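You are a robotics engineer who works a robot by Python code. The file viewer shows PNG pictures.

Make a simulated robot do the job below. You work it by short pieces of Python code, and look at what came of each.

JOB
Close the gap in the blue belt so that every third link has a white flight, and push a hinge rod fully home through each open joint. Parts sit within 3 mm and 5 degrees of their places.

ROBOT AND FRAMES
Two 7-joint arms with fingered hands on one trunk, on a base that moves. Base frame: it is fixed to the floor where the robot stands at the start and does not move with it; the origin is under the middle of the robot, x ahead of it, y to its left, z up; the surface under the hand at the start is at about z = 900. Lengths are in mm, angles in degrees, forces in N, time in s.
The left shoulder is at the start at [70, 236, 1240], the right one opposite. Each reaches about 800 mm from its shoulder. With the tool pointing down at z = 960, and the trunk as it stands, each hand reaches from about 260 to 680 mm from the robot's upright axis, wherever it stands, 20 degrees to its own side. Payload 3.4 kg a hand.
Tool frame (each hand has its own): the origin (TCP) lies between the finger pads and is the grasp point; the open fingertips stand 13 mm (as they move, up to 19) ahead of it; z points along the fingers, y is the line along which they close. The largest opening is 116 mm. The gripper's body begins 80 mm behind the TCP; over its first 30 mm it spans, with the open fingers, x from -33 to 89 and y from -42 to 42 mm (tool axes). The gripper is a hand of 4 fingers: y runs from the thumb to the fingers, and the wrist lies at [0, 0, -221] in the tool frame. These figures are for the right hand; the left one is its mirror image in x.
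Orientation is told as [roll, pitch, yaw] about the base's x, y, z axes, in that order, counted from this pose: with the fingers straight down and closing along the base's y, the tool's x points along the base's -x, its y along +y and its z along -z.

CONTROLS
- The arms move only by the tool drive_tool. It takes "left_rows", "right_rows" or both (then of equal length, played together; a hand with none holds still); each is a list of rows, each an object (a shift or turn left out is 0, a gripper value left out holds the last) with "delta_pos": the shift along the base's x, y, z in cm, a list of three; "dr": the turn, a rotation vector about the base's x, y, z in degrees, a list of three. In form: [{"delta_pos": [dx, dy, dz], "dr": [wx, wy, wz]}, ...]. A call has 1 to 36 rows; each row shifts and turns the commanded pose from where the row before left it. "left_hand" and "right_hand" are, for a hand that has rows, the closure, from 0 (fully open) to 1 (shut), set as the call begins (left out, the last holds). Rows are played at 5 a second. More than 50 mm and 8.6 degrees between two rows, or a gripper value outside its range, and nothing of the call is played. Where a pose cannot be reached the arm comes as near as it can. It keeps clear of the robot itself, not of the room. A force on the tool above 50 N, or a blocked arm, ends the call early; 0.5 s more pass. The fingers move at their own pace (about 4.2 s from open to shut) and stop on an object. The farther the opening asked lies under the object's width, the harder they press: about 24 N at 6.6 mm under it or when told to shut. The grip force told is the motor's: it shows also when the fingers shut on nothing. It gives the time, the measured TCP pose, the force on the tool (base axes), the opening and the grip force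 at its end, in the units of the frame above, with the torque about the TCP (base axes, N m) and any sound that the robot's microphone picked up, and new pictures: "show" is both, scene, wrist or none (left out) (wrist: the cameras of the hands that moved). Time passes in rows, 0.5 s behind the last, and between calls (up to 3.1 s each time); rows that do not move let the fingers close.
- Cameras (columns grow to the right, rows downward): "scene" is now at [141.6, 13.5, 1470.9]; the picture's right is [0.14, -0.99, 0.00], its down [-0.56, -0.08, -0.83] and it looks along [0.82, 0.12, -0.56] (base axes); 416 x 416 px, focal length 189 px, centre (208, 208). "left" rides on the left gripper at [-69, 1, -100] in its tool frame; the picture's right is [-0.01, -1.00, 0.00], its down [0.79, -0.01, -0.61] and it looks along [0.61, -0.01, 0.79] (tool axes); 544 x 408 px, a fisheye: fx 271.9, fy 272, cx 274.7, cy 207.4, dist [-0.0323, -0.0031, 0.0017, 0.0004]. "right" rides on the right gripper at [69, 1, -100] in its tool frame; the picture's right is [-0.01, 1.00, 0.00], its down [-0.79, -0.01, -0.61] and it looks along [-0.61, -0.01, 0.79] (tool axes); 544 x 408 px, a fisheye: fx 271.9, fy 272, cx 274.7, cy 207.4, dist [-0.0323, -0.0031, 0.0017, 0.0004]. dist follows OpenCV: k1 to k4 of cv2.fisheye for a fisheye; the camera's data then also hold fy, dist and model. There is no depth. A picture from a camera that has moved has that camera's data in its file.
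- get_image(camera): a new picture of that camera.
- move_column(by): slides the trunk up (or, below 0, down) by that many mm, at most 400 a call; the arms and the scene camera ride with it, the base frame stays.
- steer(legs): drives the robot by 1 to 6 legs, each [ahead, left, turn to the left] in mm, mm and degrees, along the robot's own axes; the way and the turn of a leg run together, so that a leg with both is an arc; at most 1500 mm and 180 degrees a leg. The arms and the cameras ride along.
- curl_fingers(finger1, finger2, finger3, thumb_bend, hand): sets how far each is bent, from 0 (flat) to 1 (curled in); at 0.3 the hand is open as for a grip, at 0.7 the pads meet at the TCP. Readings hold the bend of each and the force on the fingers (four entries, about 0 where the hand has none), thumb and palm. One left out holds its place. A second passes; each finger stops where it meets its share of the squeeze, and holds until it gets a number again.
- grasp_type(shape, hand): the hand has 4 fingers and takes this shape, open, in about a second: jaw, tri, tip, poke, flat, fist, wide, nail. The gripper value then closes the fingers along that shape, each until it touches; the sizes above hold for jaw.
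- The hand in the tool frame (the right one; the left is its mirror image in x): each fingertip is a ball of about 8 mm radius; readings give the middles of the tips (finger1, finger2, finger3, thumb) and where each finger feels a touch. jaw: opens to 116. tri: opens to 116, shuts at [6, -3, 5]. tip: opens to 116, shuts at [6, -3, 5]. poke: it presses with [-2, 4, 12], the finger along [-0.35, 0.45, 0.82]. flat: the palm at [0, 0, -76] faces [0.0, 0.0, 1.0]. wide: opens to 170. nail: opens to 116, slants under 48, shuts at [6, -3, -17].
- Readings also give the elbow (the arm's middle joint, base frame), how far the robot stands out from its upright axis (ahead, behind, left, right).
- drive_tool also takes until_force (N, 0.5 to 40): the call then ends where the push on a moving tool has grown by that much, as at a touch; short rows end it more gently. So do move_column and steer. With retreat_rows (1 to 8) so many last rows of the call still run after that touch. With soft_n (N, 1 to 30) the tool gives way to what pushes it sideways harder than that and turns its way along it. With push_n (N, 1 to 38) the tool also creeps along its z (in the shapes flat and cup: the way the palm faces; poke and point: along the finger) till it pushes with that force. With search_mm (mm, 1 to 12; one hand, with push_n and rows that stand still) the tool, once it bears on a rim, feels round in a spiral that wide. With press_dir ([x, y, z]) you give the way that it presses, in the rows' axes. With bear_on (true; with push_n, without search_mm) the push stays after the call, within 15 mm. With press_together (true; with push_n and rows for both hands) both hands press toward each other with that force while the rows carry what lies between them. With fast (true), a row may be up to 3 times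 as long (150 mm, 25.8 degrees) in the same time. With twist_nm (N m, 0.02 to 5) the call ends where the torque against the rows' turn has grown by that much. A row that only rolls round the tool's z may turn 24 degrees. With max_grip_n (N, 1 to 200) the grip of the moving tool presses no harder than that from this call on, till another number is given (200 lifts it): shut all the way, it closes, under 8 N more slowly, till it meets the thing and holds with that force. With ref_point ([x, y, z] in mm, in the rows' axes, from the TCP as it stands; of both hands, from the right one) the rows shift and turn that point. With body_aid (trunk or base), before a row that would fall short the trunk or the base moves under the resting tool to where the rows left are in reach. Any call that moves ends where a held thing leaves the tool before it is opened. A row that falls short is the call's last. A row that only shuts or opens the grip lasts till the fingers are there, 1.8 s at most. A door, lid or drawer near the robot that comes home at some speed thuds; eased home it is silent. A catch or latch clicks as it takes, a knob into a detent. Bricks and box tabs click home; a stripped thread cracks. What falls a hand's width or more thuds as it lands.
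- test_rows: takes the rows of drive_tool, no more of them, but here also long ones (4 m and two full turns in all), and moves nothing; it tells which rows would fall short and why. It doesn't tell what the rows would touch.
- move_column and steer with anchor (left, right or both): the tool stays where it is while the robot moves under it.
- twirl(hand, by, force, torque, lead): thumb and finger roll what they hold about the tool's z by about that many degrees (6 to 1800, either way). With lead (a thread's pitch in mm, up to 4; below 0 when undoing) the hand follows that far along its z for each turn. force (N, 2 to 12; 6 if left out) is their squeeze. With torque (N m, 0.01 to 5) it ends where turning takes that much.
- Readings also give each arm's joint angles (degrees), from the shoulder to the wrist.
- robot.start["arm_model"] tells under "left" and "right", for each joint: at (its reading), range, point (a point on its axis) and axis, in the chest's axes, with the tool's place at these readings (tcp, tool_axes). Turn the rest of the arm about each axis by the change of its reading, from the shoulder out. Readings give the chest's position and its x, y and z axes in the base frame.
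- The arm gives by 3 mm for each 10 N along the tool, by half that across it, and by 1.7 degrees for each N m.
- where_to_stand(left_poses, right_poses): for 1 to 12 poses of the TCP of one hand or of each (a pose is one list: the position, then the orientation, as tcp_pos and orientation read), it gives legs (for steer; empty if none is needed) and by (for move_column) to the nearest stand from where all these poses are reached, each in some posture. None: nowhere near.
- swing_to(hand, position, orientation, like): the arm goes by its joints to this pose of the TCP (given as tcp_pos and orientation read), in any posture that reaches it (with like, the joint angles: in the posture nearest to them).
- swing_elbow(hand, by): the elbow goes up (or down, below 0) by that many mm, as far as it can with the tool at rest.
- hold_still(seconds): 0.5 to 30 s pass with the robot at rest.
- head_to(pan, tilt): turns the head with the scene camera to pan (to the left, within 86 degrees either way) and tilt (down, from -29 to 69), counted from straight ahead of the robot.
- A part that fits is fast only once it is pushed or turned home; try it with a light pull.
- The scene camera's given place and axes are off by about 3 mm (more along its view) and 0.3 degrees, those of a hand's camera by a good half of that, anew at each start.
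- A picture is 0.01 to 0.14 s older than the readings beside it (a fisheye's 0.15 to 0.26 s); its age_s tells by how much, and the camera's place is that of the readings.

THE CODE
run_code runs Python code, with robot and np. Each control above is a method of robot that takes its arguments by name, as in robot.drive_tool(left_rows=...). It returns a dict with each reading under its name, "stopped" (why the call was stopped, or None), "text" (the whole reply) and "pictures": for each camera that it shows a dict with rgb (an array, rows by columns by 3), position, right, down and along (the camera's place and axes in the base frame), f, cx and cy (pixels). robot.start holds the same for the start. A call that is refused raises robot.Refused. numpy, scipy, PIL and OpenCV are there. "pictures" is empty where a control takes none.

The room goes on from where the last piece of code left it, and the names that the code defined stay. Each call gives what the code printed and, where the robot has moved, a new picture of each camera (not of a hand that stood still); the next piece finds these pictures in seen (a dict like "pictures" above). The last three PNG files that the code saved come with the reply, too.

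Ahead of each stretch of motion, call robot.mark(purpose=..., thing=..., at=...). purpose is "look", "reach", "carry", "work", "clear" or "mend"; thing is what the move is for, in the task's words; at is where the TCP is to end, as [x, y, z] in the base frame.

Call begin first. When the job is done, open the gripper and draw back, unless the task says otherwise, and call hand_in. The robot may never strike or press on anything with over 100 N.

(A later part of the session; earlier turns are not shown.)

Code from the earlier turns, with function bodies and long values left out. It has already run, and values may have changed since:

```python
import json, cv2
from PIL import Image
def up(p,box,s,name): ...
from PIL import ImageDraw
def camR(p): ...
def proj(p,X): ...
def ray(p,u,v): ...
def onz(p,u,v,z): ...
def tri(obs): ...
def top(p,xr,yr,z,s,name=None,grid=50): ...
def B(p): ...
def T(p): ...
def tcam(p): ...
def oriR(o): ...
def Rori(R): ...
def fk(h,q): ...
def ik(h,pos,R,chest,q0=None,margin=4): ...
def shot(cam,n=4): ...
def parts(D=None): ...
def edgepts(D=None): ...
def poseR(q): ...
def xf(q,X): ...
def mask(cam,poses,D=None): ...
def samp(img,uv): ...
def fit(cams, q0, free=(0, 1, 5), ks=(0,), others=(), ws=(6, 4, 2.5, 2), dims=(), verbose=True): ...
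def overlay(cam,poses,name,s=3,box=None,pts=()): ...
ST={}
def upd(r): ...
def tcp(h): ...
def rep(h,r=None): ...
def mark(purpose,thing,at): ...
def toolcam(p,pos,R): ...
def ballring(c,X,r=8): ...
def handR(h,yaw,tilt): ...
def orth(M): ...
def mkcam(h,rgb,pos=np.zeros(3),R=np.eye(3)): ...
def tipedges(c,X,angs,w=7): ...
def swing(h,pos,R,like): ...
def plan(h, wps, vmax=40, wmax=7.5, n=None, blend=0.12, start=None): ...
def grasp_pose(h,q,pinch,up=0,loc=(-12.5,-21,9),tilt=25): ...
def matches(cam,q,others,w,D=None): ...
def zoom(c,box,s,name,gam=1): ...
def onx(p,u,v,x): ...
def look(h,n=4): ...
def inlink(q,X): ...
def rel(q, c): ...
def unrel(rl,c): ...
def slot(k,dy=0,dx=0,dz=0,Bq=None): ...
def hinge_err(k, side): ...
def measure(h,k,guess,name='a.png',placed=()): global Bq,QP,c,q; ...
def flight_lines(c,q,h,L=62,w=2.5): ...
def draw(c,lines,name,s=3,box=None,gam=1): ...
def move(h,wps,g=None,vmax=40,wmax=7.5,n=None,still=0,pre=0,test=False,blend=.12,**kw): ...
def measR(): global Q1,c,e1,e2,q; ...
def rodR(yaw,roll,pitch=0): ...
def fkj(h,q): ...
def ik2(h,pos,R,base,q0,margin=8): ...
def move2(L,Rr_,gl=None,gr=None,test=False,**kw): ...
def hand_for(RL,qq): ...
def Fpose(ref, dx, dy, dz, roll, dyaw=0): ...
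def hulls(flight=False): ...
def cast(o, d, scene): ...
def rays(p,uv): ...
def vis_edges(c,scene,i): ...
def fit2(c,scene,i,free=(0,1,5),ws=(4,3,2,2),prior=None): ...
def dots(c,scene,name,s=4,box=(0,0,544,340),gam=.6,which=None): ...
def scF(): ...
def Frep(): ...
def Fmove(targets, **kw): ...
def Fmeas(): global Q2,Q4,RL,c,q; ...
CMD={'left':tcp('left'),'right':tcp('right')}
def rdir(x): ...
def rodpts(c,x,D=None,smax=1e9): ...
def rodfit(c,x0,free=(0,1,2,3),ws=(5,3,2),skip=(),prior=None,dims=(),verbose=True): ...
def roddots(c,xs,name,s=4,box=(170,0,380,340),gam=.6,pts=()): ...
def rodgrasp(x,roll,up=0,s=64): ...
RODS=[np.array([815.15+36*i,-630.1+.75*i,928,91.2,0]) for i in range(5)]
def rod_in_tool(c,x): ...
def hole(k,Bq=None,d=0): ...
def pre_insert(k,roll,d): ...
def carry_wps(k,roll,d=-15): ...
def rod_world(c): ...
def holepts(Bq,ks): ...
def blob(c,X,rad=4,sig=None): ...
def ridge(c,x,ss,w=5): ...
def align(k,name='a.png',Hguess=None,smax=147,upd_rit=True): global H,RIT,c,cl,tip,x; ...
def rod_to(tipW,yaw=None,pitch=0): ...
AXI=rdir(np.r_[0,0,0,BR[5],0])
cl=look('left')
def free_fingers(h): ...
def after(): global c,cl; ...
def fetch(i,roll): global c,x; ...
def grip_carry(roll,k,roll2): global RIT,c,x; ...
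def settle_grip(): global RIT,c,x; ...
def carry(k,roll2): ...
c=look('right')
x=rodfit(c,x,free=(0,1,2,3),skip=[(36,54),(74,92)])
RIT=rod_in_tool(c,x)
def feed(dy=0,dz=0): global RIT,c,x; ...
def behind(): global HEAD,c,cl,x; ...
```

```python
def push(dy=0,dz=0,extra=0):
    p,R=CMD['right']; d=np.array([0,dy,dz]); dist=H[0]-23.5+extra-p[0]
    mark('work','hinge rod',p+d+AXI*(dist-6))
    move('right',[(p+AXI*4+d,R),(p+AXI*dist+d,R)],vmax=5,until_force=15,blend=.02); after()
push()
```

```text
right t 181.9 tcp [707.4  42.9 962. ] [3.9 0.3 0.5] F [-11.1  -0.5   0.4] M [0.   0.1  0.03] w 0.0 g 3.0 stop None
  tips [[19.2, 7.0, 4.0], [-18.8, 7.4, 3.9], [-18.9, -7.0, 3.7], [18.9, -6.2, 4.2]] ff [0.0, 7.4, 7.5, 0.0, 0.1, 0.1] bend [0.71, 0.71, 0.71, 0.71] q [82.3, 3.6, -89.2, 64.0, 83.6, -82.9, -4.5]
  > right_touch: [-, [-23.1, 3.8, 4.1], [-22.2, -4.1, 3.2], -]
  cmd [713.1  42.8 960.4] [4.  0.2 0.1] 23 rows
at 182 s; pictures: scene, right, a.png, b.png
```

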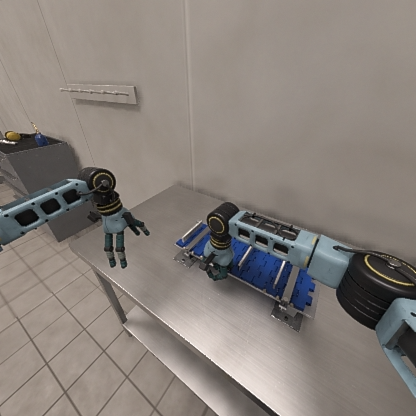

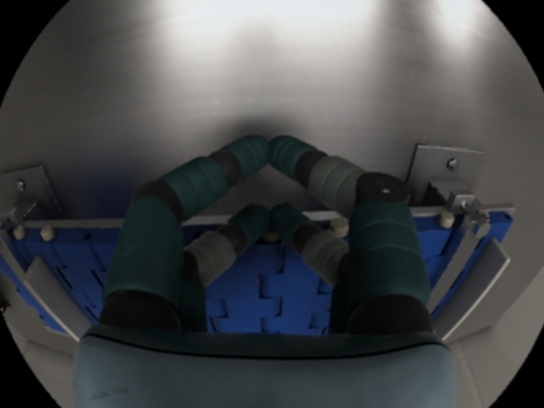

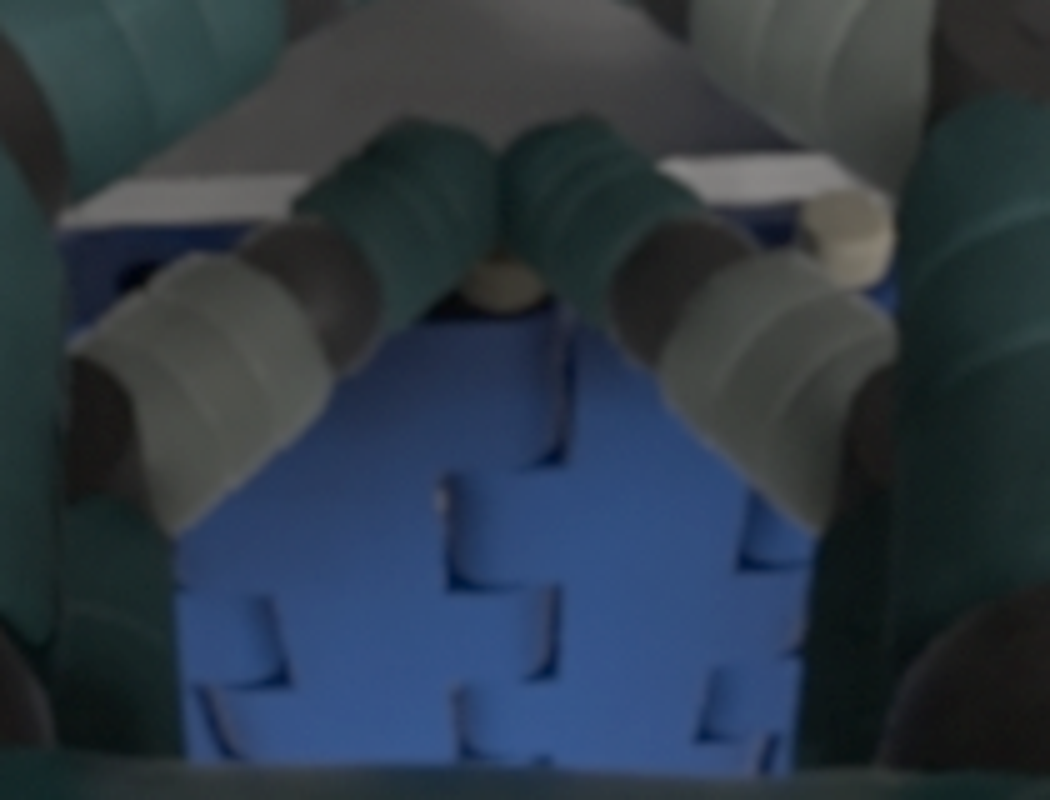

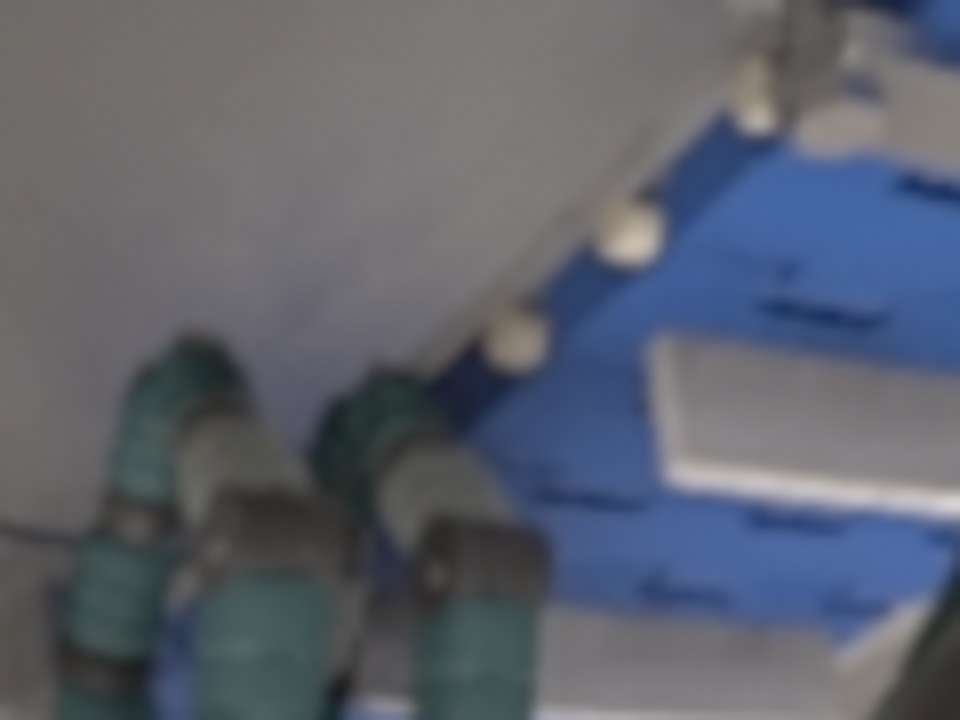

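```python
def midtool(): return c['tR'].T@(x[:3]+rdir(x)*64-c['tp'])
def fetch(i,roll):
    global c,x
    p0,R0_=CMD['right']; p,R=rodgrasp(RODS[i],roll,14)
    wps=[(p0-AXI*35,R0_),(np.array([650,p0[1]-80,985.]),rodR(10,0)),(np.array([690,-390,1010.]),rodR(66,roll/3)),(rodgrasp(RODS[i],roll,70)[0],R),(p,R)]
    rows,_=plan('right',wps,46,7.8,None,.04); t=robot.test_rows(right_rows=rows)['text']
    assert t.startswith('every row'),t
    mark('reach','hinge rod',rodgrasp(RODS[i],roll,0)[0])
    move('right',wps,g=.86,vmax=46,wmax=7.8,blend=.04,still=1)
    c=look('right'); x=rodfit(c,RODS[i],ws=(8,5,3,2)); m=midtool(); print(m)
    p,R=rodgrasp(x,roll,-.4); move('right',[(p,R)],vmax=6)
    c=look('right'); x=rodfit(c,x,ws=(8,5,3,2)); print('rod middle in tool',midtool()); roddots(c,[x],'a.png',3)
def grip():
    global c,x,RIT
    m=midtool(); p,R=CMD['right']; d=np.array([0,m[1]-.2 if abs(m[1]-.2)>1 else 0,m[2]-3.6 if abs(m[2]-3.6)>.8 else 0])
    if d.any():
        move('right',[(p+R@d,R)]); c=look('right'); x=rodfit(c,x); m=midtool(); print(m); assert abs(m[2]-3.6)<1.2
    move('right',[],g=1,still=6,max_grip_n=6)
    c=look('right'); x=rodfit(c,x,free=(0,1,2,3),skip=[(36,54),(74,92)]); RIT=rod_in_tool(c,x); print(RIT)
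    ff=ST['right_finger forces']; assert min(ff[0],ff[1],ff[2],ff[4])>2.5 and abs(RIT[0][2]-3.3)<2
for r_ in RODS: r_[2]=929
fetch(2,-14)
```

```text
right t 187.1 tcp [ 881.9 -565.5  945.1] [-14.    0.   91.1] F [ 0.1  0.4 -0.3] M [-0.02 -0.03  0.  ] w 16.6 g 0.1 stop None
  tips [[19.0, 15.6, 4.9], [-18.6, 16.6, 4.7], [-19.2, -15.5, 4.6], [19.6, -15.4, 3.6]] ff [0.1, 0.0, 0.0, 0.1, 0.0, 0.0] bend [0.64, 0.64, 0.65, 0.64] q [82.2, 94.6, -96.5, 90.6, 85.1, -62.6, -157.9]
  cmd [ 881.5 -564.7  946.5] [-14.    0.   91.2] 20 rows
rod [ 887.96 -627.07  933.66   91.04    0.  ] {} tip [ 885.16 -473.49  933.66] n 148 ends 5 3 bias 0.16 mad 0.14
[-1.53 -2.11 13.72]
right t 188.0 tcp [ 885.7 -564.8  937.6] [-14.   -0.1  91.1] F [-0.4  0.4  0. ] M [-0.01 -0.02 -0.03] w 16.6 g 0.0 stop None
  tips [[19.0, 15.6, 4.9], [-18.6, 16.6, 4.7], [-19.2, -15.5, 4.6], [19.6, -15.4, 3.6]] ff [0.0, 0.1, 0.0, 0.0, 0.0, 0.1] bend [0.64, 0.64, 0.65, 0.64] q [81.6, 93.2, -97.0, 89.3, 85.3, -61.5, -157.8]
  cmd [ 885.9 -563.1  937.2] [-14.   0.  91.] 3 rows
rod [ 888.97 -628.23  928.72   91.      0.  ] {} tip [ 886.28 -474.65  928.72] n 148 ends 5 3 bias 0.07 mad 0.17
rod middle in tool [1.19 0.19 8.64]
at 188 s; pictures: scene, right, a.png
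```

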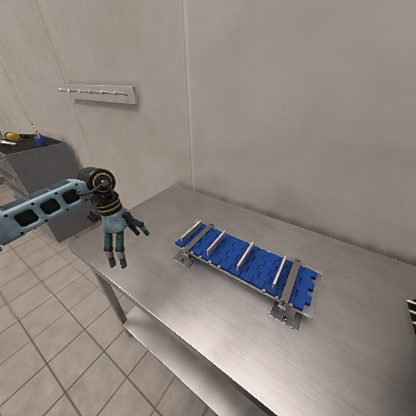

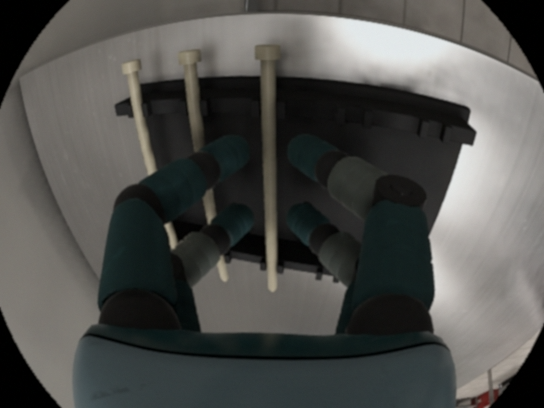

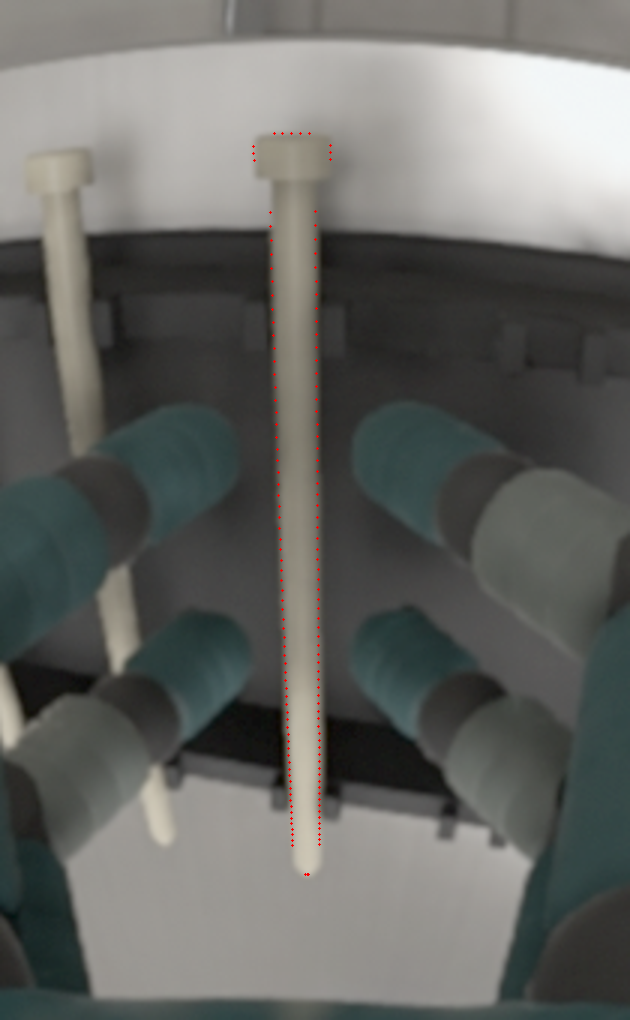

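```python
grip(); carry(0,0)
```

```text
right t 188.6 tcp [ 887.  -563.   933.8] [-14.   -0.1  91.1] F [ 0.4 -0.3 -0.3] M [0.04 0.   0.  ] w 16.6 g 0.0 stop None
  tips [[19.0, 15.6, 4.9], [-18.6, 16.6, 4.7], [-19.2, -15.5, 4.6], [19.6, -15.4, 3.6]] ff [0.1, 0.0, 0.0, 0.1, 0.0, 0.0] bend [0.64, 0.64, 0.65, 0.64] q [81.2, 92.6, -97.3, 88.6, 85.5, -60.7, -157.9]
  cmd [ 887.1 -563.1  932.3] [-14.   0.  91.] 1 rows
rod [ 888.66 -628.81  928.11   91.02    0.  ] {} tip [ 885.93 -475.23  928.11] n 148 ends 5 3 bias 0.22 mad 0.07
[1.76 0.67 4.11]
right t 190.5 tcp [ 886.5 -563.1  933.8] [-14.   -0.1  91.1] F [-1.   0.  -0.3] M [ 0.01 -0.01 -0.03] w 3.3 g 6.1 stop None
  tips [[18.2, 8.5, 5.3], [-19.7, 8.6, 3.4], [-19.1, -9.1, 3.3], [18.7, -8.9, 4.1]] ff [5.9, 4.7, 5.3, 0.1, 4.8, 0.0] bend [0.7, 0.7, 0.7, 0.68] q [81.2, 92.7, -97.3, 88.6, 85.4, -60.7, -157.8]
  > right_touch: [[19.5, 2.4, 3.8], [-18.7, 3.0, 4.3], [-18.9, -3.6, 3.2], [19.3, -3.4, 3.1]]
  cmd [ 887.1 -563.1  932.3] [-14.   0.  91.] 6 rows
rod [ 889.67 -628.58  929.92   91.39    0.  ] {} tip [ 885.95 -475.02  929.92] n 112 ends 5 3 bias 0.23 mad 0.24
(array([65.55, -0.7 ,  2.47]), array([-1.  ,  0.01,  0.  ]))
right t 195.1 tcp [629.7   6.4 965. ] [-0.2 -0.2 -0.2] F [ 0.1 -0.  -0.4] M [ 0.01 -0.03 -0.03] w 3.2 g 5.8 stop None
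  tips [[18.2, 8.5, 5.3], [-19.7, 8.6, 3.4], [-19.1, -9.1, 3.3], [19.7, -9.8, 3.4]] ff [5.8, 4.9, 5.0, 0.0, 5.5, 0.0] bend [0.7, 0.7, 0.7, 0.68] q [83.6, 8.7, -92.0, 86.5, 83.5, -86.7, 13.6]
  > right_touch: [[18.0, 1.8, 3.6], [-19.1, 3.4, 4.2], [-17.5, -3.2, 3.8], [18.9, -3.7, 3.7]]
  cmd [632.5   5.  960.5] [ 0.   0.  -0.3] 19 rows
hole [734.47   2.91 955.79] res [array([-0.2,  1.6]), array([-0.3, -0.7])] shift [-1.25  0.37 -2.03] 
rod [566.7    3.77 959.47   0.75  -0.12] n 23 mad 0.12 (from hand only: z tip 958.3) 
tip-hole [-14.18   2.87   3.37] line at face [0.   3.05 3.34]
at 195 s; pictures: scene, right, a.png
```

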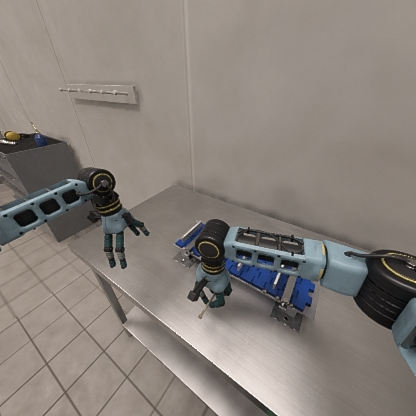

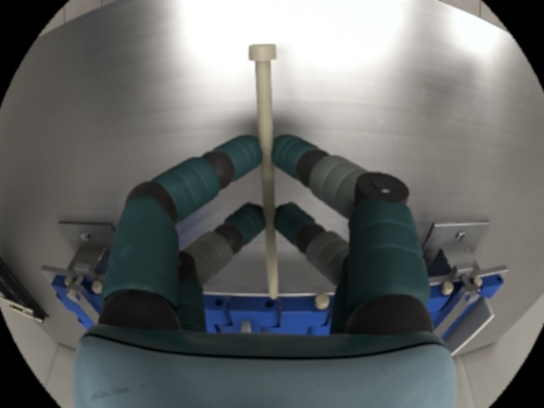

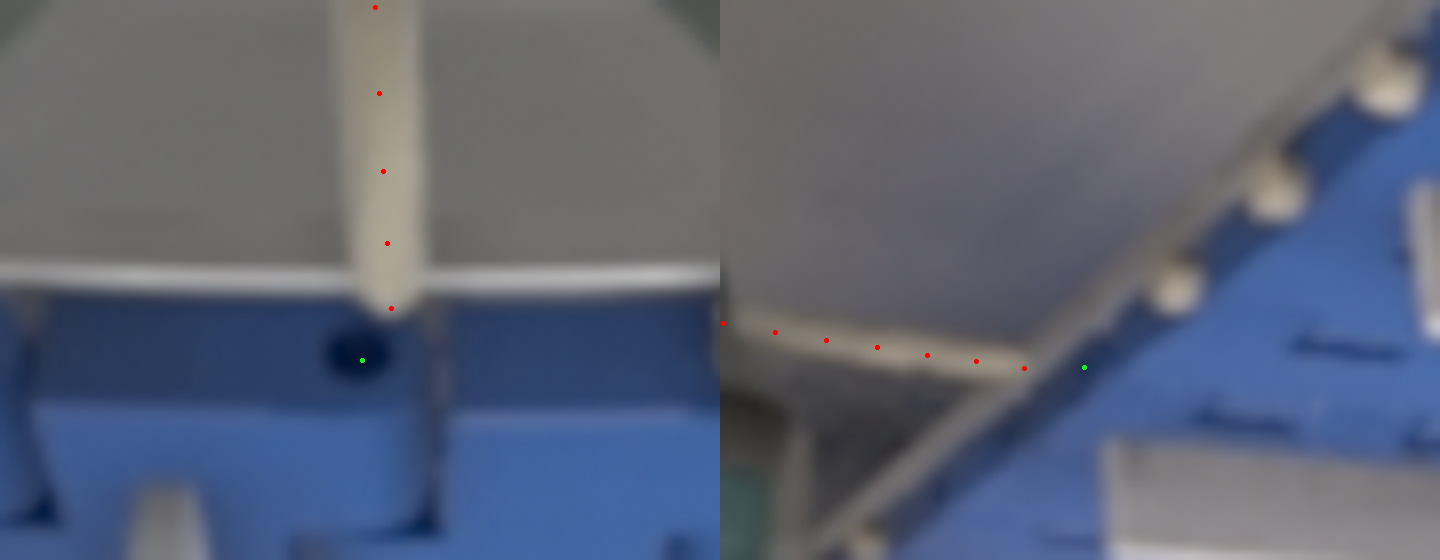

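```python
def approach(k):
    global H,RIT
    RIT=rod_in_tool(c,x); H=xf(np.array([811.3,4.3,950.4,0,0,-.3]),[-75,38*k,7])*.75+H*.25
    move('right',[rod_to(H-AXI*10),rod_to(H-AXI*7.5)],vmax=4,blend=.02,still=1)
    align(k,Hguess=H)
approach(0)
```

```text
right t 197.0 tcp [640.2   4.7 960. ] [-0.2  0.  -1. ] F [-0.1 -0.7 -0.2] M [ 0.01 -0.   -0.02] w 3.2 g 6.4 stop None
  tips [[18.2, 8.5, 5.3], [-19.7, 8.6, 3.4], [-19.1, -9.1, 3.3], [19.7, -9.8, 3.4]] ff [5.9, 5.0, 5.1, 0.1, 5.5, 0.0] bend [0.7, 0.7, 0.7, 0.68] q [83.1, 9.0, -92.1, 85.0, 83.2, -86.4, 12.8]
  > right_touch: [[18.3, 2.3, 3.9], [-19.7, 2.6, 3.9], [-17.4, -2.9, 3.8], [19.9, -3.9, 4.9]]
  cmd [640.6   5.1 958.2] [ 0.  -0.1 -1.3] 5 rows
hole [735.7    2.44 955.5 ] res [array([-0.2,  1.1]), array([-0.2, -0.5])] shift [-0.88  0.24 -1.39] 
rod [574.75   4.73 956.19  -0.    -0.12] n 23 mad 0.04 (from hand only: z tip 956.5) 
tip-hole [-7.35  2.29  0.37] line at face [0.   2.29 0.35]
at 197 s; pictures: scene, right, a.png
```

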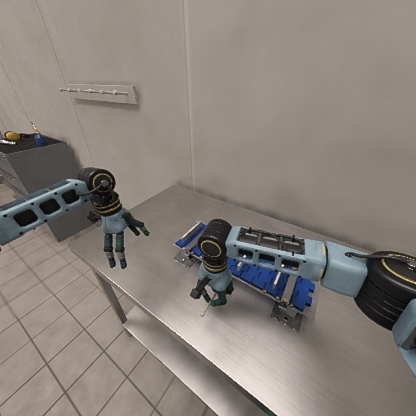

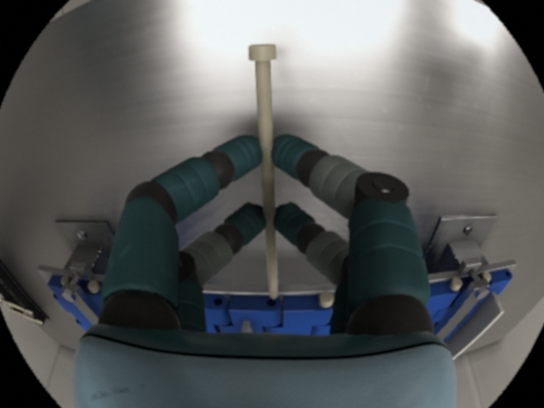

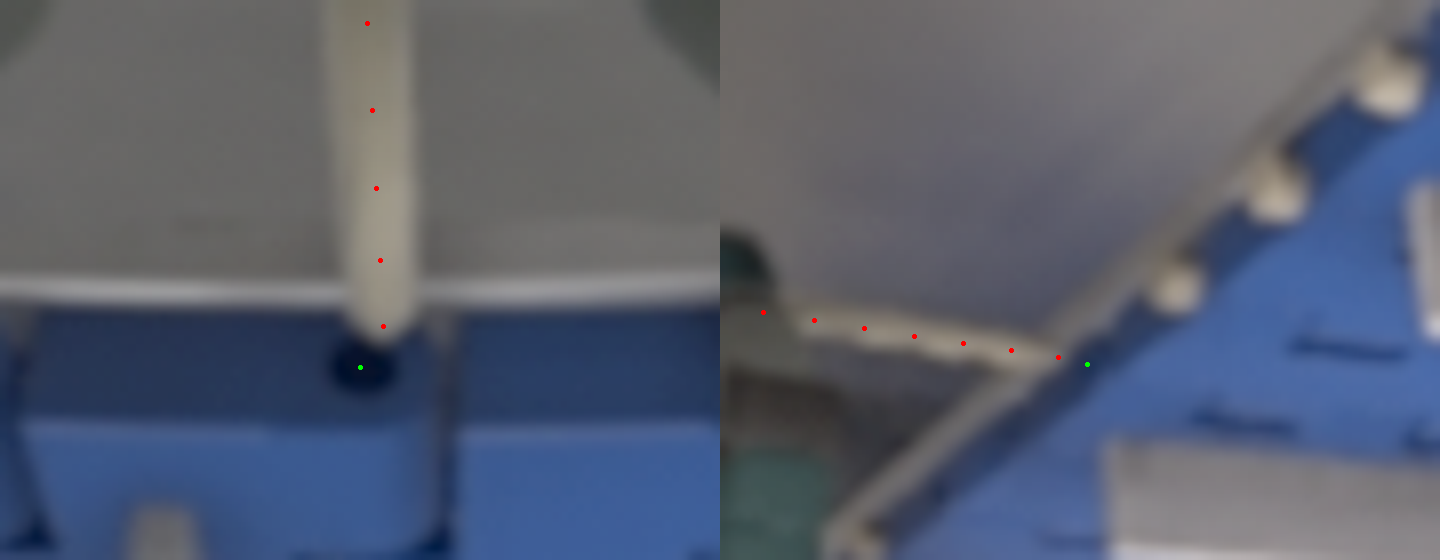

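```python
def facemap(c,u,name,vr=(-125,135),zr=(938,978),s=6):
    vs=vr[1]-(np.arange(int((vr[1]-vr[0])*s))+.5)/s; zs=zr[1]-(np.arange(int((zr[1]-zr[0])*s))+.5)/s
    Z,V=np.meshgrid(zs,vs,indexing='ij'); uv=proj(c,np.stack([u+V*np.radians(.3),V,Z],-1)).astype(np.float32)
    a=cv2.remap((255*(c['rgb']/255.)**.6).astype(np.uint8),uv[...,0],uv[...,1],cv2.INTER_CUBIC); im=Image.fromarray(a); d=ImageDraw.Draw(im)
    for k in range(-5,6):
        xx=(vr[1]-(H[1]+38*k))*s; d.line([xx,0,xx,a.shape[0]],fill=(255,0,0))
    im.save(name)
facemap(c,H[0],'a.png'); facemap(c,H[0]-5,'b.png')
```

```text
at 197 s; pictures: a.png, b.png
```

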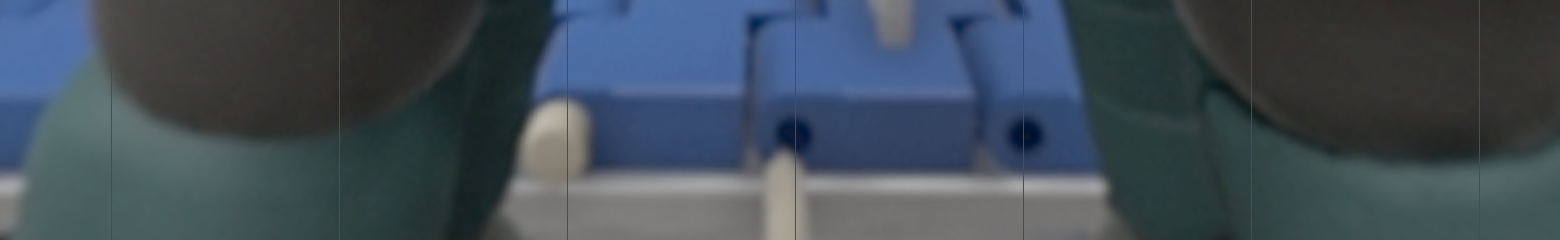

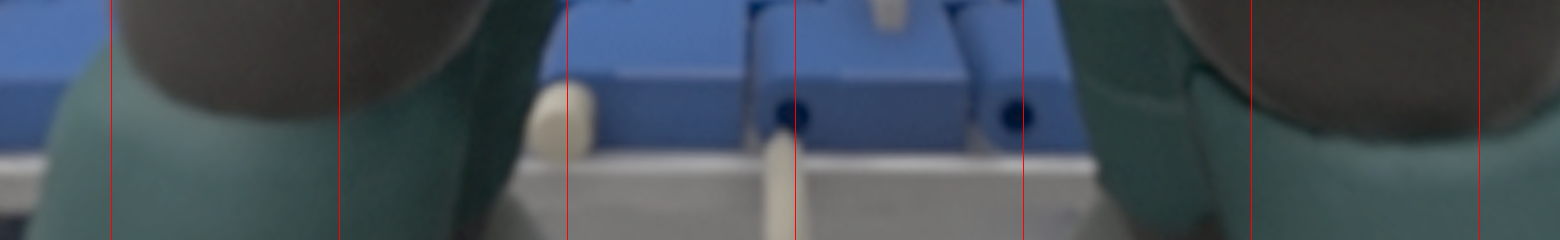

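```python
feed(-1.8,-.4); behind()
```

```text
right t 200.4 tcp [701.8   3.9 959.4] [-0.2  0.  -1. ] F [0.4 0.7 0. ] M [-0.01 -0.03 -0.01] w 3.2 g 5.8 stop None
  tips [[18.2, 8.5, 5.3], [-19.7, 8.6, 3.4], [-19.1, -9.1, 3.3], [19.7, -9.8, 3.4]] ff [5.7, 5.4, 5.6, 0.1, 5.5, 0.1] bend [0.7, 0.7, 0.7, 0.68] q [83.9, 9.7, -92.1, 74.4, 84.9, -85.5, 1.4]
  > right_touch: [[17.7, 2.3, 4.2], [-18.8, 2.4, 3.9], [-18.4, -3.1, 4.2], [19.1, -3.8, 4.6]]
  cmd [703.4   3.  957.8] [ 0.  -0.1 -1.3] 15 rows
rod [637.57   2.34 955.79   0.18  -0.12] {} tip [791.17   2.82 955.47] n 56 ends 5 0 bias -0.12 mad 0.13
slid -0.027265684315977978
right t 201.4 tcp [701.6   3.9 959.3] [-0.2  0.  -1. ] F [-0.1  0.3  0. ] M [0.   0.01 0.  ] w 21.4 g 0.1 stop None
  tips [[19.1, 19.1, 3.5], [-18.9, 18.4, 5.5], [-19.0, -18.0, 5.0], [19.6, -17.7, 4.5]] ff [0.0, 0.0, 0.0, 0.0, 0.0, 0.0] bend [0.63, 0.63, 0.63, 0.62] q [83.9, 9.7, -92.1, 74.4, 84.8, -85.4, 1.5]
  cmd [703.4   3.  957.8] [ 0.  -0.1 -1.3] 1 rows
right t 202.9 tcp [601.8   4.5 959.8] [-0.2 -0.1 -1. ] F [-0.  -0.5 -0.3] M [-0.02 -0.04 -0.01] w 21.4 g 0.0 stop None
  tips [[19.0, 17.9, 4.4], [-18.9, 18.4, 5.5], [-19.4, -19.3, 4.9], [19.6, -17.7, 4.5]] ff [0.0, 0.0, 0.0, 0.1, 0.0, 0.1] bend [0.63, 0.63, 0.63, 0.62] q [83.6, 8.1, -93.4, 91.1, 83.3, -86.0, 19.8]
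  cmd [604.6   3.5 957.8] [ 0.  -0.1 -1.3] 5 rows
right t 204.6 tcp [602.    4.5 959.8] [-0.2  0.  -1. ] F [ 1.  -0.7 -0.3] M [0.   0.01 0.01] w 0.0 g 3.1 stop None
  tips [[19.5, 7.7, 4.9], [-18.9, 6.2, 6.1], [-19.1, -6.5, 5.7], [19.5, -5.1, 5.1]] ff [0.1, 0.0, 0.0, 0.0, 0.1, 0.0] bend [0.7, 0.71, 0.7, 0.7] q [83.6, 8.1, -93.4, 91.0, 83.4, -86.0, 19.7]
  cmd [604.6   3.5 957.8] [ 0.  -0.1 -1.3] 1 rows
head in tool [-32.    -2.98   1.7 ]
at 206 s; pictures: scene, right, c.png, a.png
```

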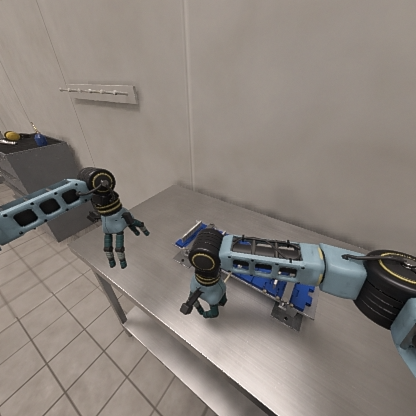

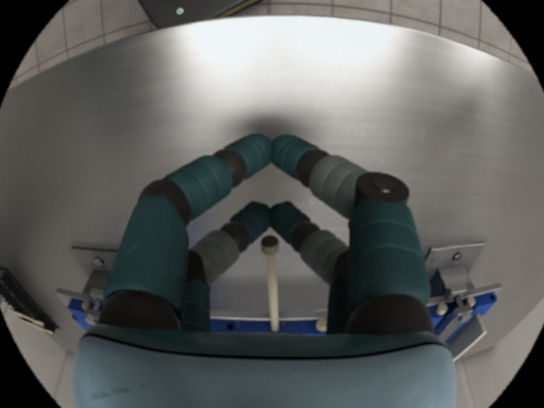

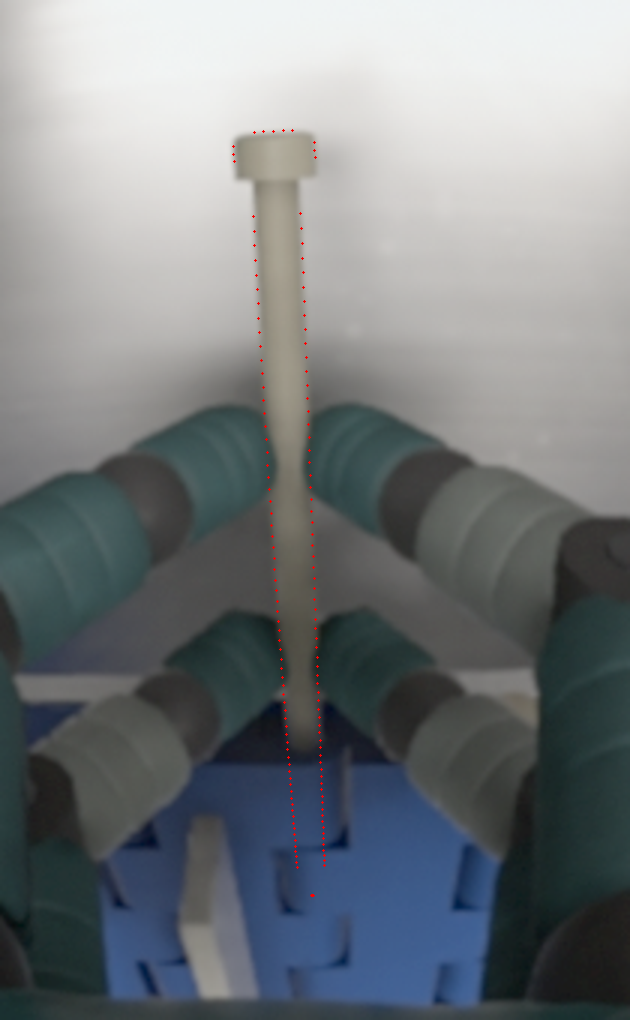

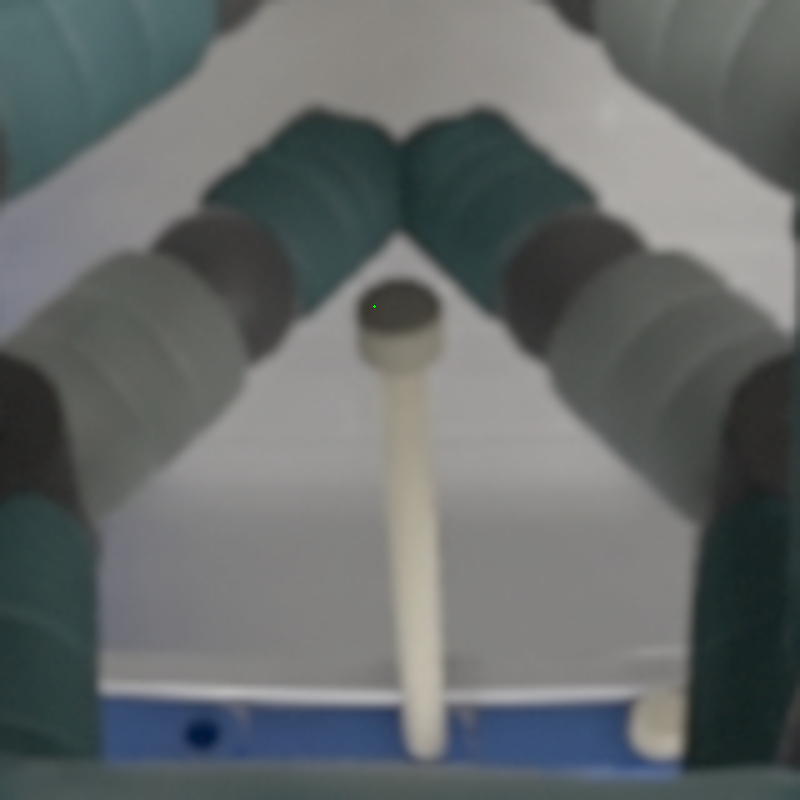

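```python
push(0,.8,1.5)
```

```text
right t 211.0 tcp [706.4   2.7 959.6] [-0.1  0.  -0.9] F [-14.6   2.1   0.6] M [0.02 0.01 0.1 ] w 0.0 g 2.1 stop None
  tips [[19.3, 7.9, 4.1], [-18.6, 6.3, 4.5], [-18.9, -7.1, 4.3], [18.4, -4.7, 3.9]] ff [0.0, 13.6, 3.7, 0.0, 0.0, 0.0] bend [0.7, 0.71, 0.71, 0.7] q [83.1, 9.8, -91.1, 72.7, 84.2, -85.6, -0.5]
  > right_touch: [-, [-22.9, 5.9, 3.7], [-22.6, -2.2, 4.3], -]
  cmd [713.7   2.9 958.6] [ 0.  -0.1 -1.3] 23 rows
at 211 s; pictures: scene, right, a.png, b.png
```

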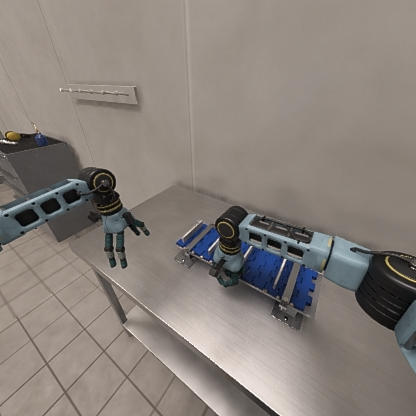

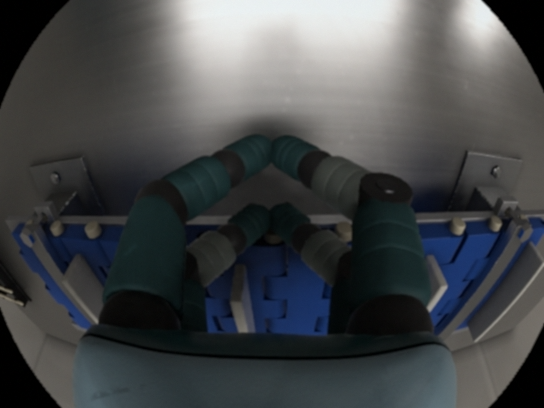

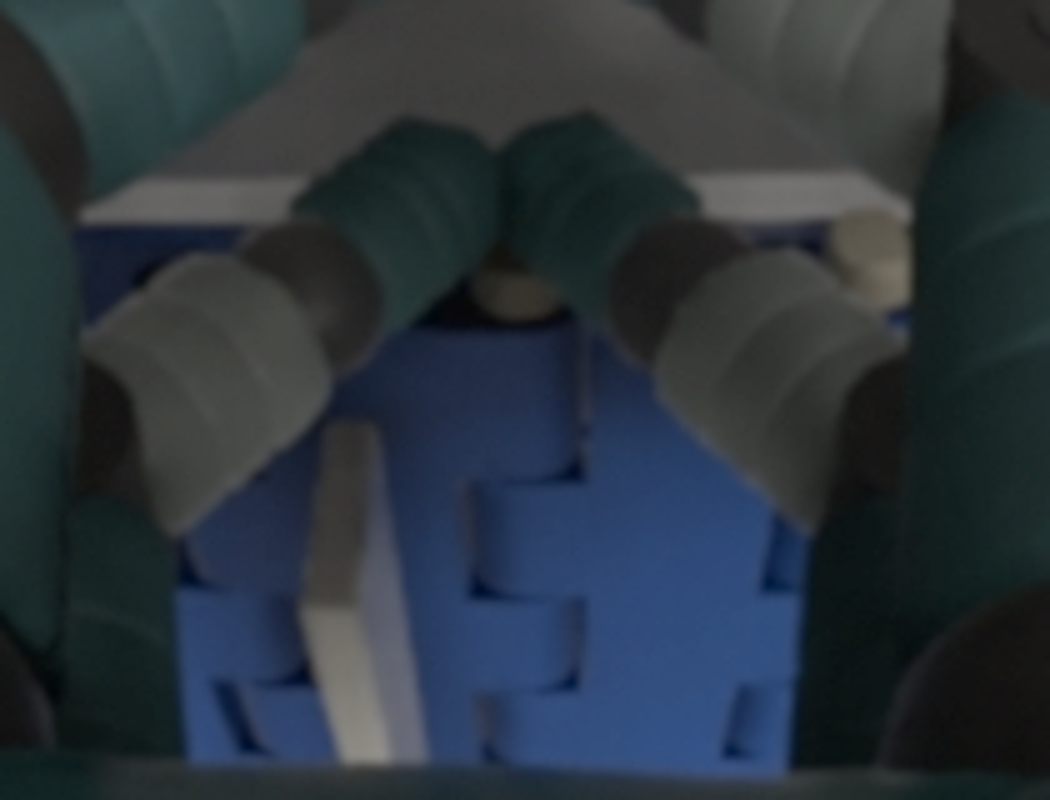

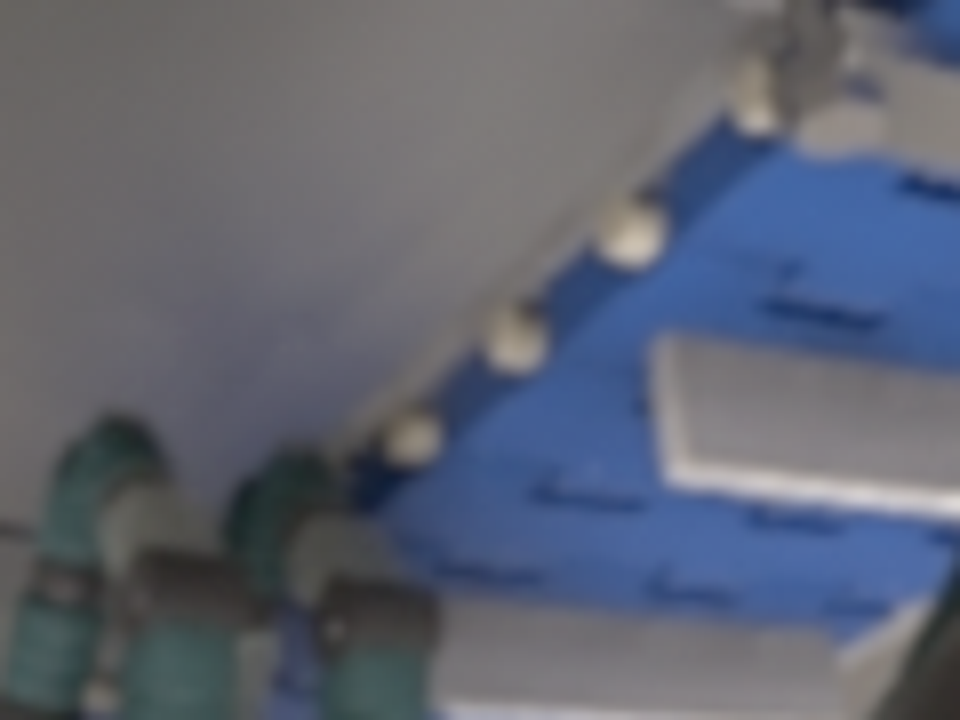

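```python
RODS=[np.array([888.8+36*(i-2),-628.6+.75*(i-2),928.2,91.1,0]) for i in range(5)]
def fetch(i,roll):
    global c,x
    p0,R0_=CMD['right']; p,R=rodgrasp(RODS[i],roll,18)
    wps=[(p0-AXI*35,R0_),(np.array([650,p0[1]-80,985.]),rodR(10,0)),(np.array([690,-390,1010.]),rodR(66,roll/3)),(rodgrasp(RODS[i],roll,70)[0],R),(p,R)]
    rows,_=plan('right',wps,46,7.8,None,.04); t=robot.test_rows(right_rows=rows)['text']
    assert t.startswith('every row'),t
    mark('reach','hinge rod',rodgrasp(RODS[i],roll,0)[0])
    move('right',wps,g=.86,vmax=46,wmax=7.8,blend=.04)
    c=look('right'); x=rodfit(c,RODS[i],ws=(8,5,3,2)); m=midtool(); print(m); assert abs(m[1])<3.5
    p,R=rodgrasp(RODS[i],roll,-.3); move('right',[(p,R)],vmax=7)
    c=look('right'); x=rodfit(c,RODS[i],ws=(8,5,3,2)); print('rod middle in tool',midtool()); roddots(c,[x],'a.png',3)
fetch(3,-19)
```

```text
right t 216.0 tcp [ 916.3 -563.5  952.5] [-18.9   0.1  91.3] F [-0.3  0.3 -0.6] M [-0.04  0.01  0.02] w 17.3 g 0.1 stop None
  tips [[19.1, 17.3, 4.9], [-18.7, 16.3, 5.0], [-19.0, -18.1, 4.8], [19.1, -15.8, 4.2]] ff [0.1, 0.0, 0.1, 0.0, 0.1, 0.1] bend [0.64, 0.64, 0.64, 0.64] q [82.3, 91.1, -95.9, 86.0, 84.0, -58.5, -158.4]
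  cmd [ 916.4 -564.   949. ] [-19.    0.   91.1] 18 rows
rod [ 923.92 -627.33  928.25   91.26    0.  ] {} tip [ 920.55 -473.77  928.25] n 148 ends 5 3 bias 0.22 mad 0.22
[-0.55  0.93 21.61]
right t 217.3 tcp [ 921.4 -565.   933.2] [-18.9   0.1  91.3] F [-0.2 -0.2 -0.3] M [0.01 0.01 0.01] w 17.3 g 0.1 stop None
  tips [[19.1, 17.3, 4.9], [-18.7, 16.3, 5.0], [-19.0, -18.1, 4.8], [19.1, -15.8, 4.2]] ff [0.1, 0.0, 0.1, 0.1, 0.0, 0.0] bend [0.64, 0.64, 0.64, 0.64] q [80.4, 89.1, -97.1, 83.2, 84.8, -55.4, -158.9]
  cmd [ 922.4 -563.9  931.7] [-19.    0.   91.1] 4 rows
rod [ 925.26 -627.61  928.16   91.13    0.  ] {} tip [ 922.23 -474.04  928.16] n 148 ends 5 3 bias 0.12 mad 0.13
rod middle in tool [-0.23 -0.4   3.87]
at 217 s; pictures: scene, right, a.png
```

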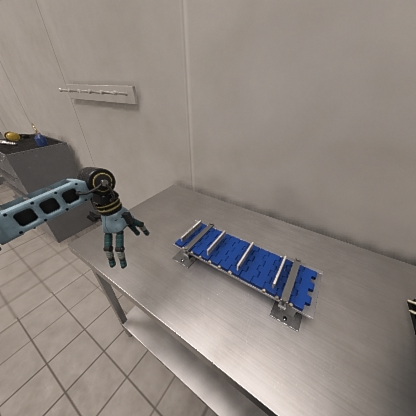

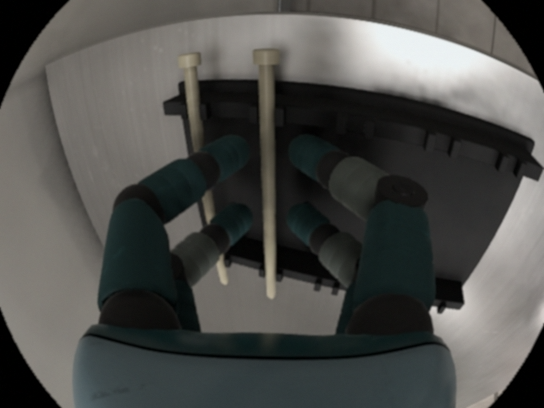

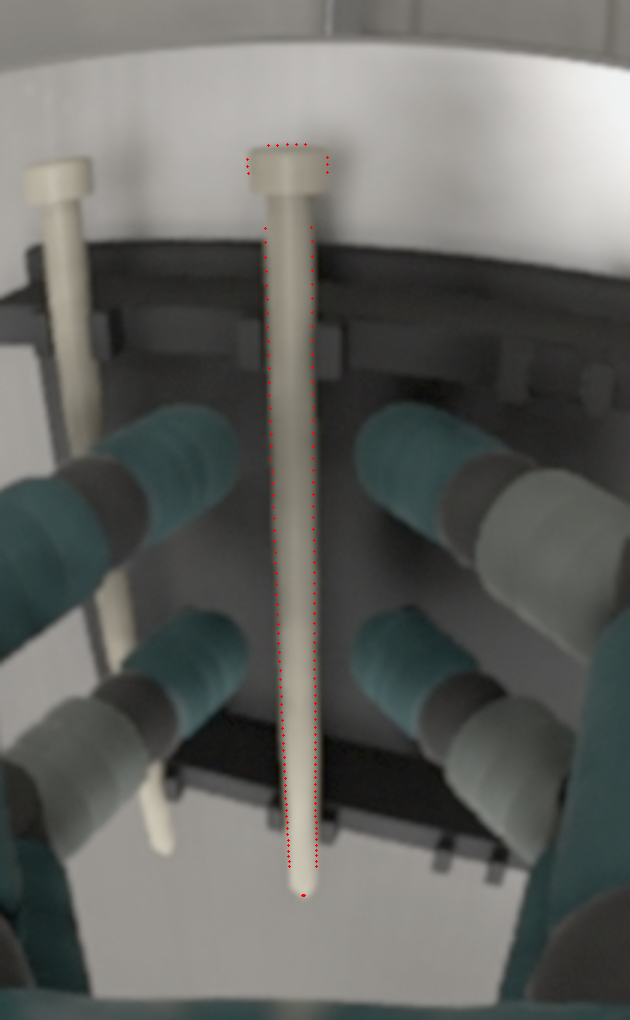

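```python
BR=np.array([810.6,3.0,949.5,0,0,-.3])
grip(); carry(-1,0)
```

```text
right t 219.4 tcp [ 921.4 -564.9  933.3] [-18.9   0.1  91.3] F [ 1.5  0.2 -0.1] M [ 0.02 -0.01 -0.05] w 2.9 g 5.9 stop None
  tips [[18.7, 9.0, 5.3], [-18.7, 8.9, 5.4], [-18.6, -7.8, 5.1], [19.1, -8.2, 4.4]] ff [5.3, 5.4, 6.2, 0.0, 5.1, 0.0] bend [0.7, 0.69, 0.7, 0.68] q [80.4, 89.2, -97.1, 83.3, 84.7, -55.4, -158.7]
  > right_touch: [[19.4, 3.4, 3.9], [-18.3, 3.3, 3.8], [-18.5, -2.9, 4.3], [18.5, -3.1, 3.5]]
  cmd [ 922.4 -563.9  931.7] [-19.    0.   91.1] 6 rows
rod [ 924.69 -627.18  929.26   91.41    0.  ] {} tip [ 920.91 -473.63  929.26] n 112 ends 5 3 bias 0.29 mad 0.21
(array([63.33, -0.02,  2.7 ]), array([-1.,  0., -0.]))
right t 224.6 tcp [631.4 -34.  958.3] [-0.  -0.1  0. ] F [ 0.1 -0.1  0.1] M [-0.04 -0.03 -0.02] w 3.1 g 5.8 stop None
  tips [[18.4, 7.6, 3.8], [-18.4, 9.1, 3.1], [-18.6, -7.8, 5.1], [19.1, -8.2, 4.4]] ff [5.0, 6.0, 6.0, 0.1, 4.9, 0.0] bend [0.7, 0.7, 0.7, 0.68] q [84.8, 17.0, -94.7, 97.0, 84.0, -84.4, 15.9]
  > right_touch: [[17.9, 1.7, 2.2], [-19.1, 3.4, 3.0], [-18.6, -2.7, 3.9], [19.2, -2.2, 2.1]]
  cmd [630.1 -34.2 958.8] [ 0.   0.  -0.3] 20 rows
hole [735.77 -36.02 956.99] res [array([ 0.1, -0.3]), array([0.1, 0.1])] shift [ 0.25 -0.08  0.43] 
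rod [566.56 -36.47 957.99   1.77  -0.61] n 23 mad 0.02 (from hand only: z tip 956.7) 
tip-hole [-15.7    4.29  -0.63] line at face [ 0.    4.77 -0.79]
at 225 s; pictures: scene, right, a.png
```

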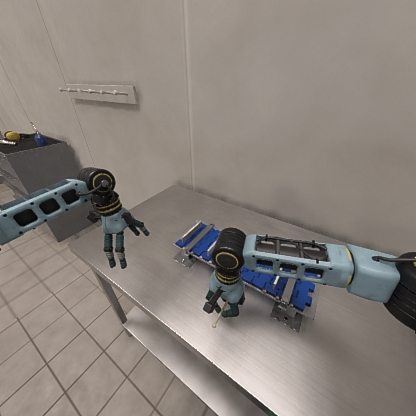

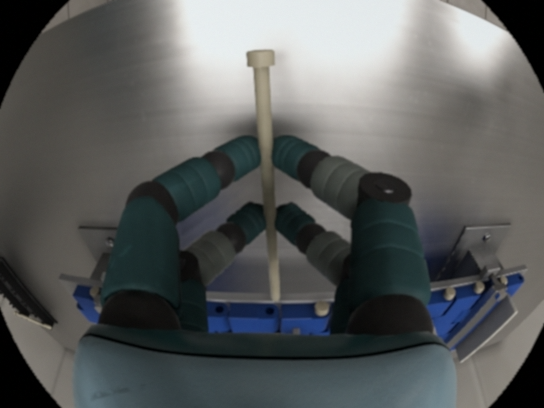

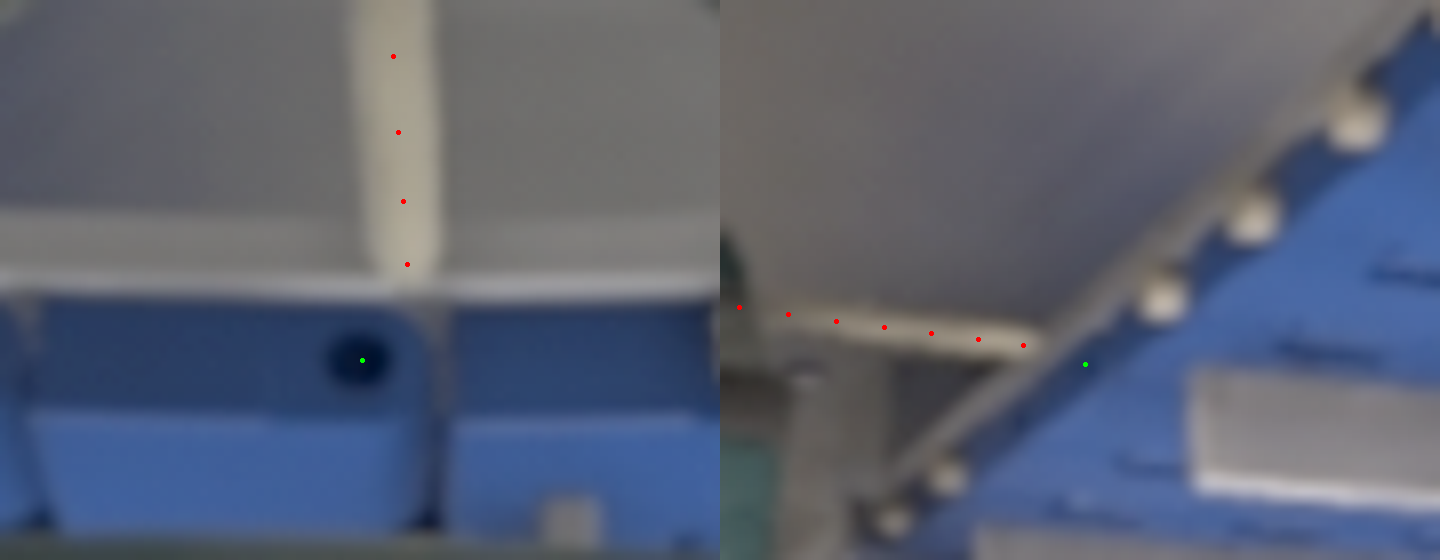

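```python
def approach(k,dH=(0,0,0)):
    global H,RIT
    RIT=rod_in_tool(c,x); H=H+dH; pt=x[4]*.4
    move('right',[rod_to(H-AXI*10,pitch=pt),rod_to(H-AXI*7.5,pitch=pt)],vmax=4,blend=.02,still=1)
    align(k,Hguess=H)
approach(-1); facemap(c,H[0],'b.png')
```

```text
right t 225.1 tcp [632.6 -35.4 958.7] [ 0.  -0.1 -1.1] F [ 0.2 -0.4  0.5] M [-0.03 -0.   -0.01] w 0.0 g 3.0 stop stopped in row 2 (right hand): the held thing left the tool; the commanded pose is now the measured one
  tips [[18.8, 7.3, 5.6], [-18.7, 6.0, 4.4], [-18.8, -6.1, 5.4], [19.4, -7.3, 4.8]] ff [0.1, 0.0, 0.0, 0.0, 0.0, 0.0] bend [0.71, 0.71, 0.71, 0.7] q [84.8, 17.3, -94.6, 96.9, 84.1, -84.6, 16.5]
  > stopped in row 2 (right hand): the held thing left the tool; the commanded pose is now the measured one
  cmd [632.7 -34.7 958.9] [-0.  -0.2 -1.2] 5 rows
hole [733.83 -34.13 957.86] res [array([-0.1,  1. ]), array([-0.2, -0.4])] shift [-0.75  0.21 -1.26] 
rod [586.18 -38.63 958.26   2.95  -0.63] n 3 mad 0.01 (from hand only: z tip 956.4) 
tip-hole [ 5.73  3.4  -1.27] line at face [ 0.    3.1  -1.21]
at 226 s; pictures: scene, a.png, b.png
```

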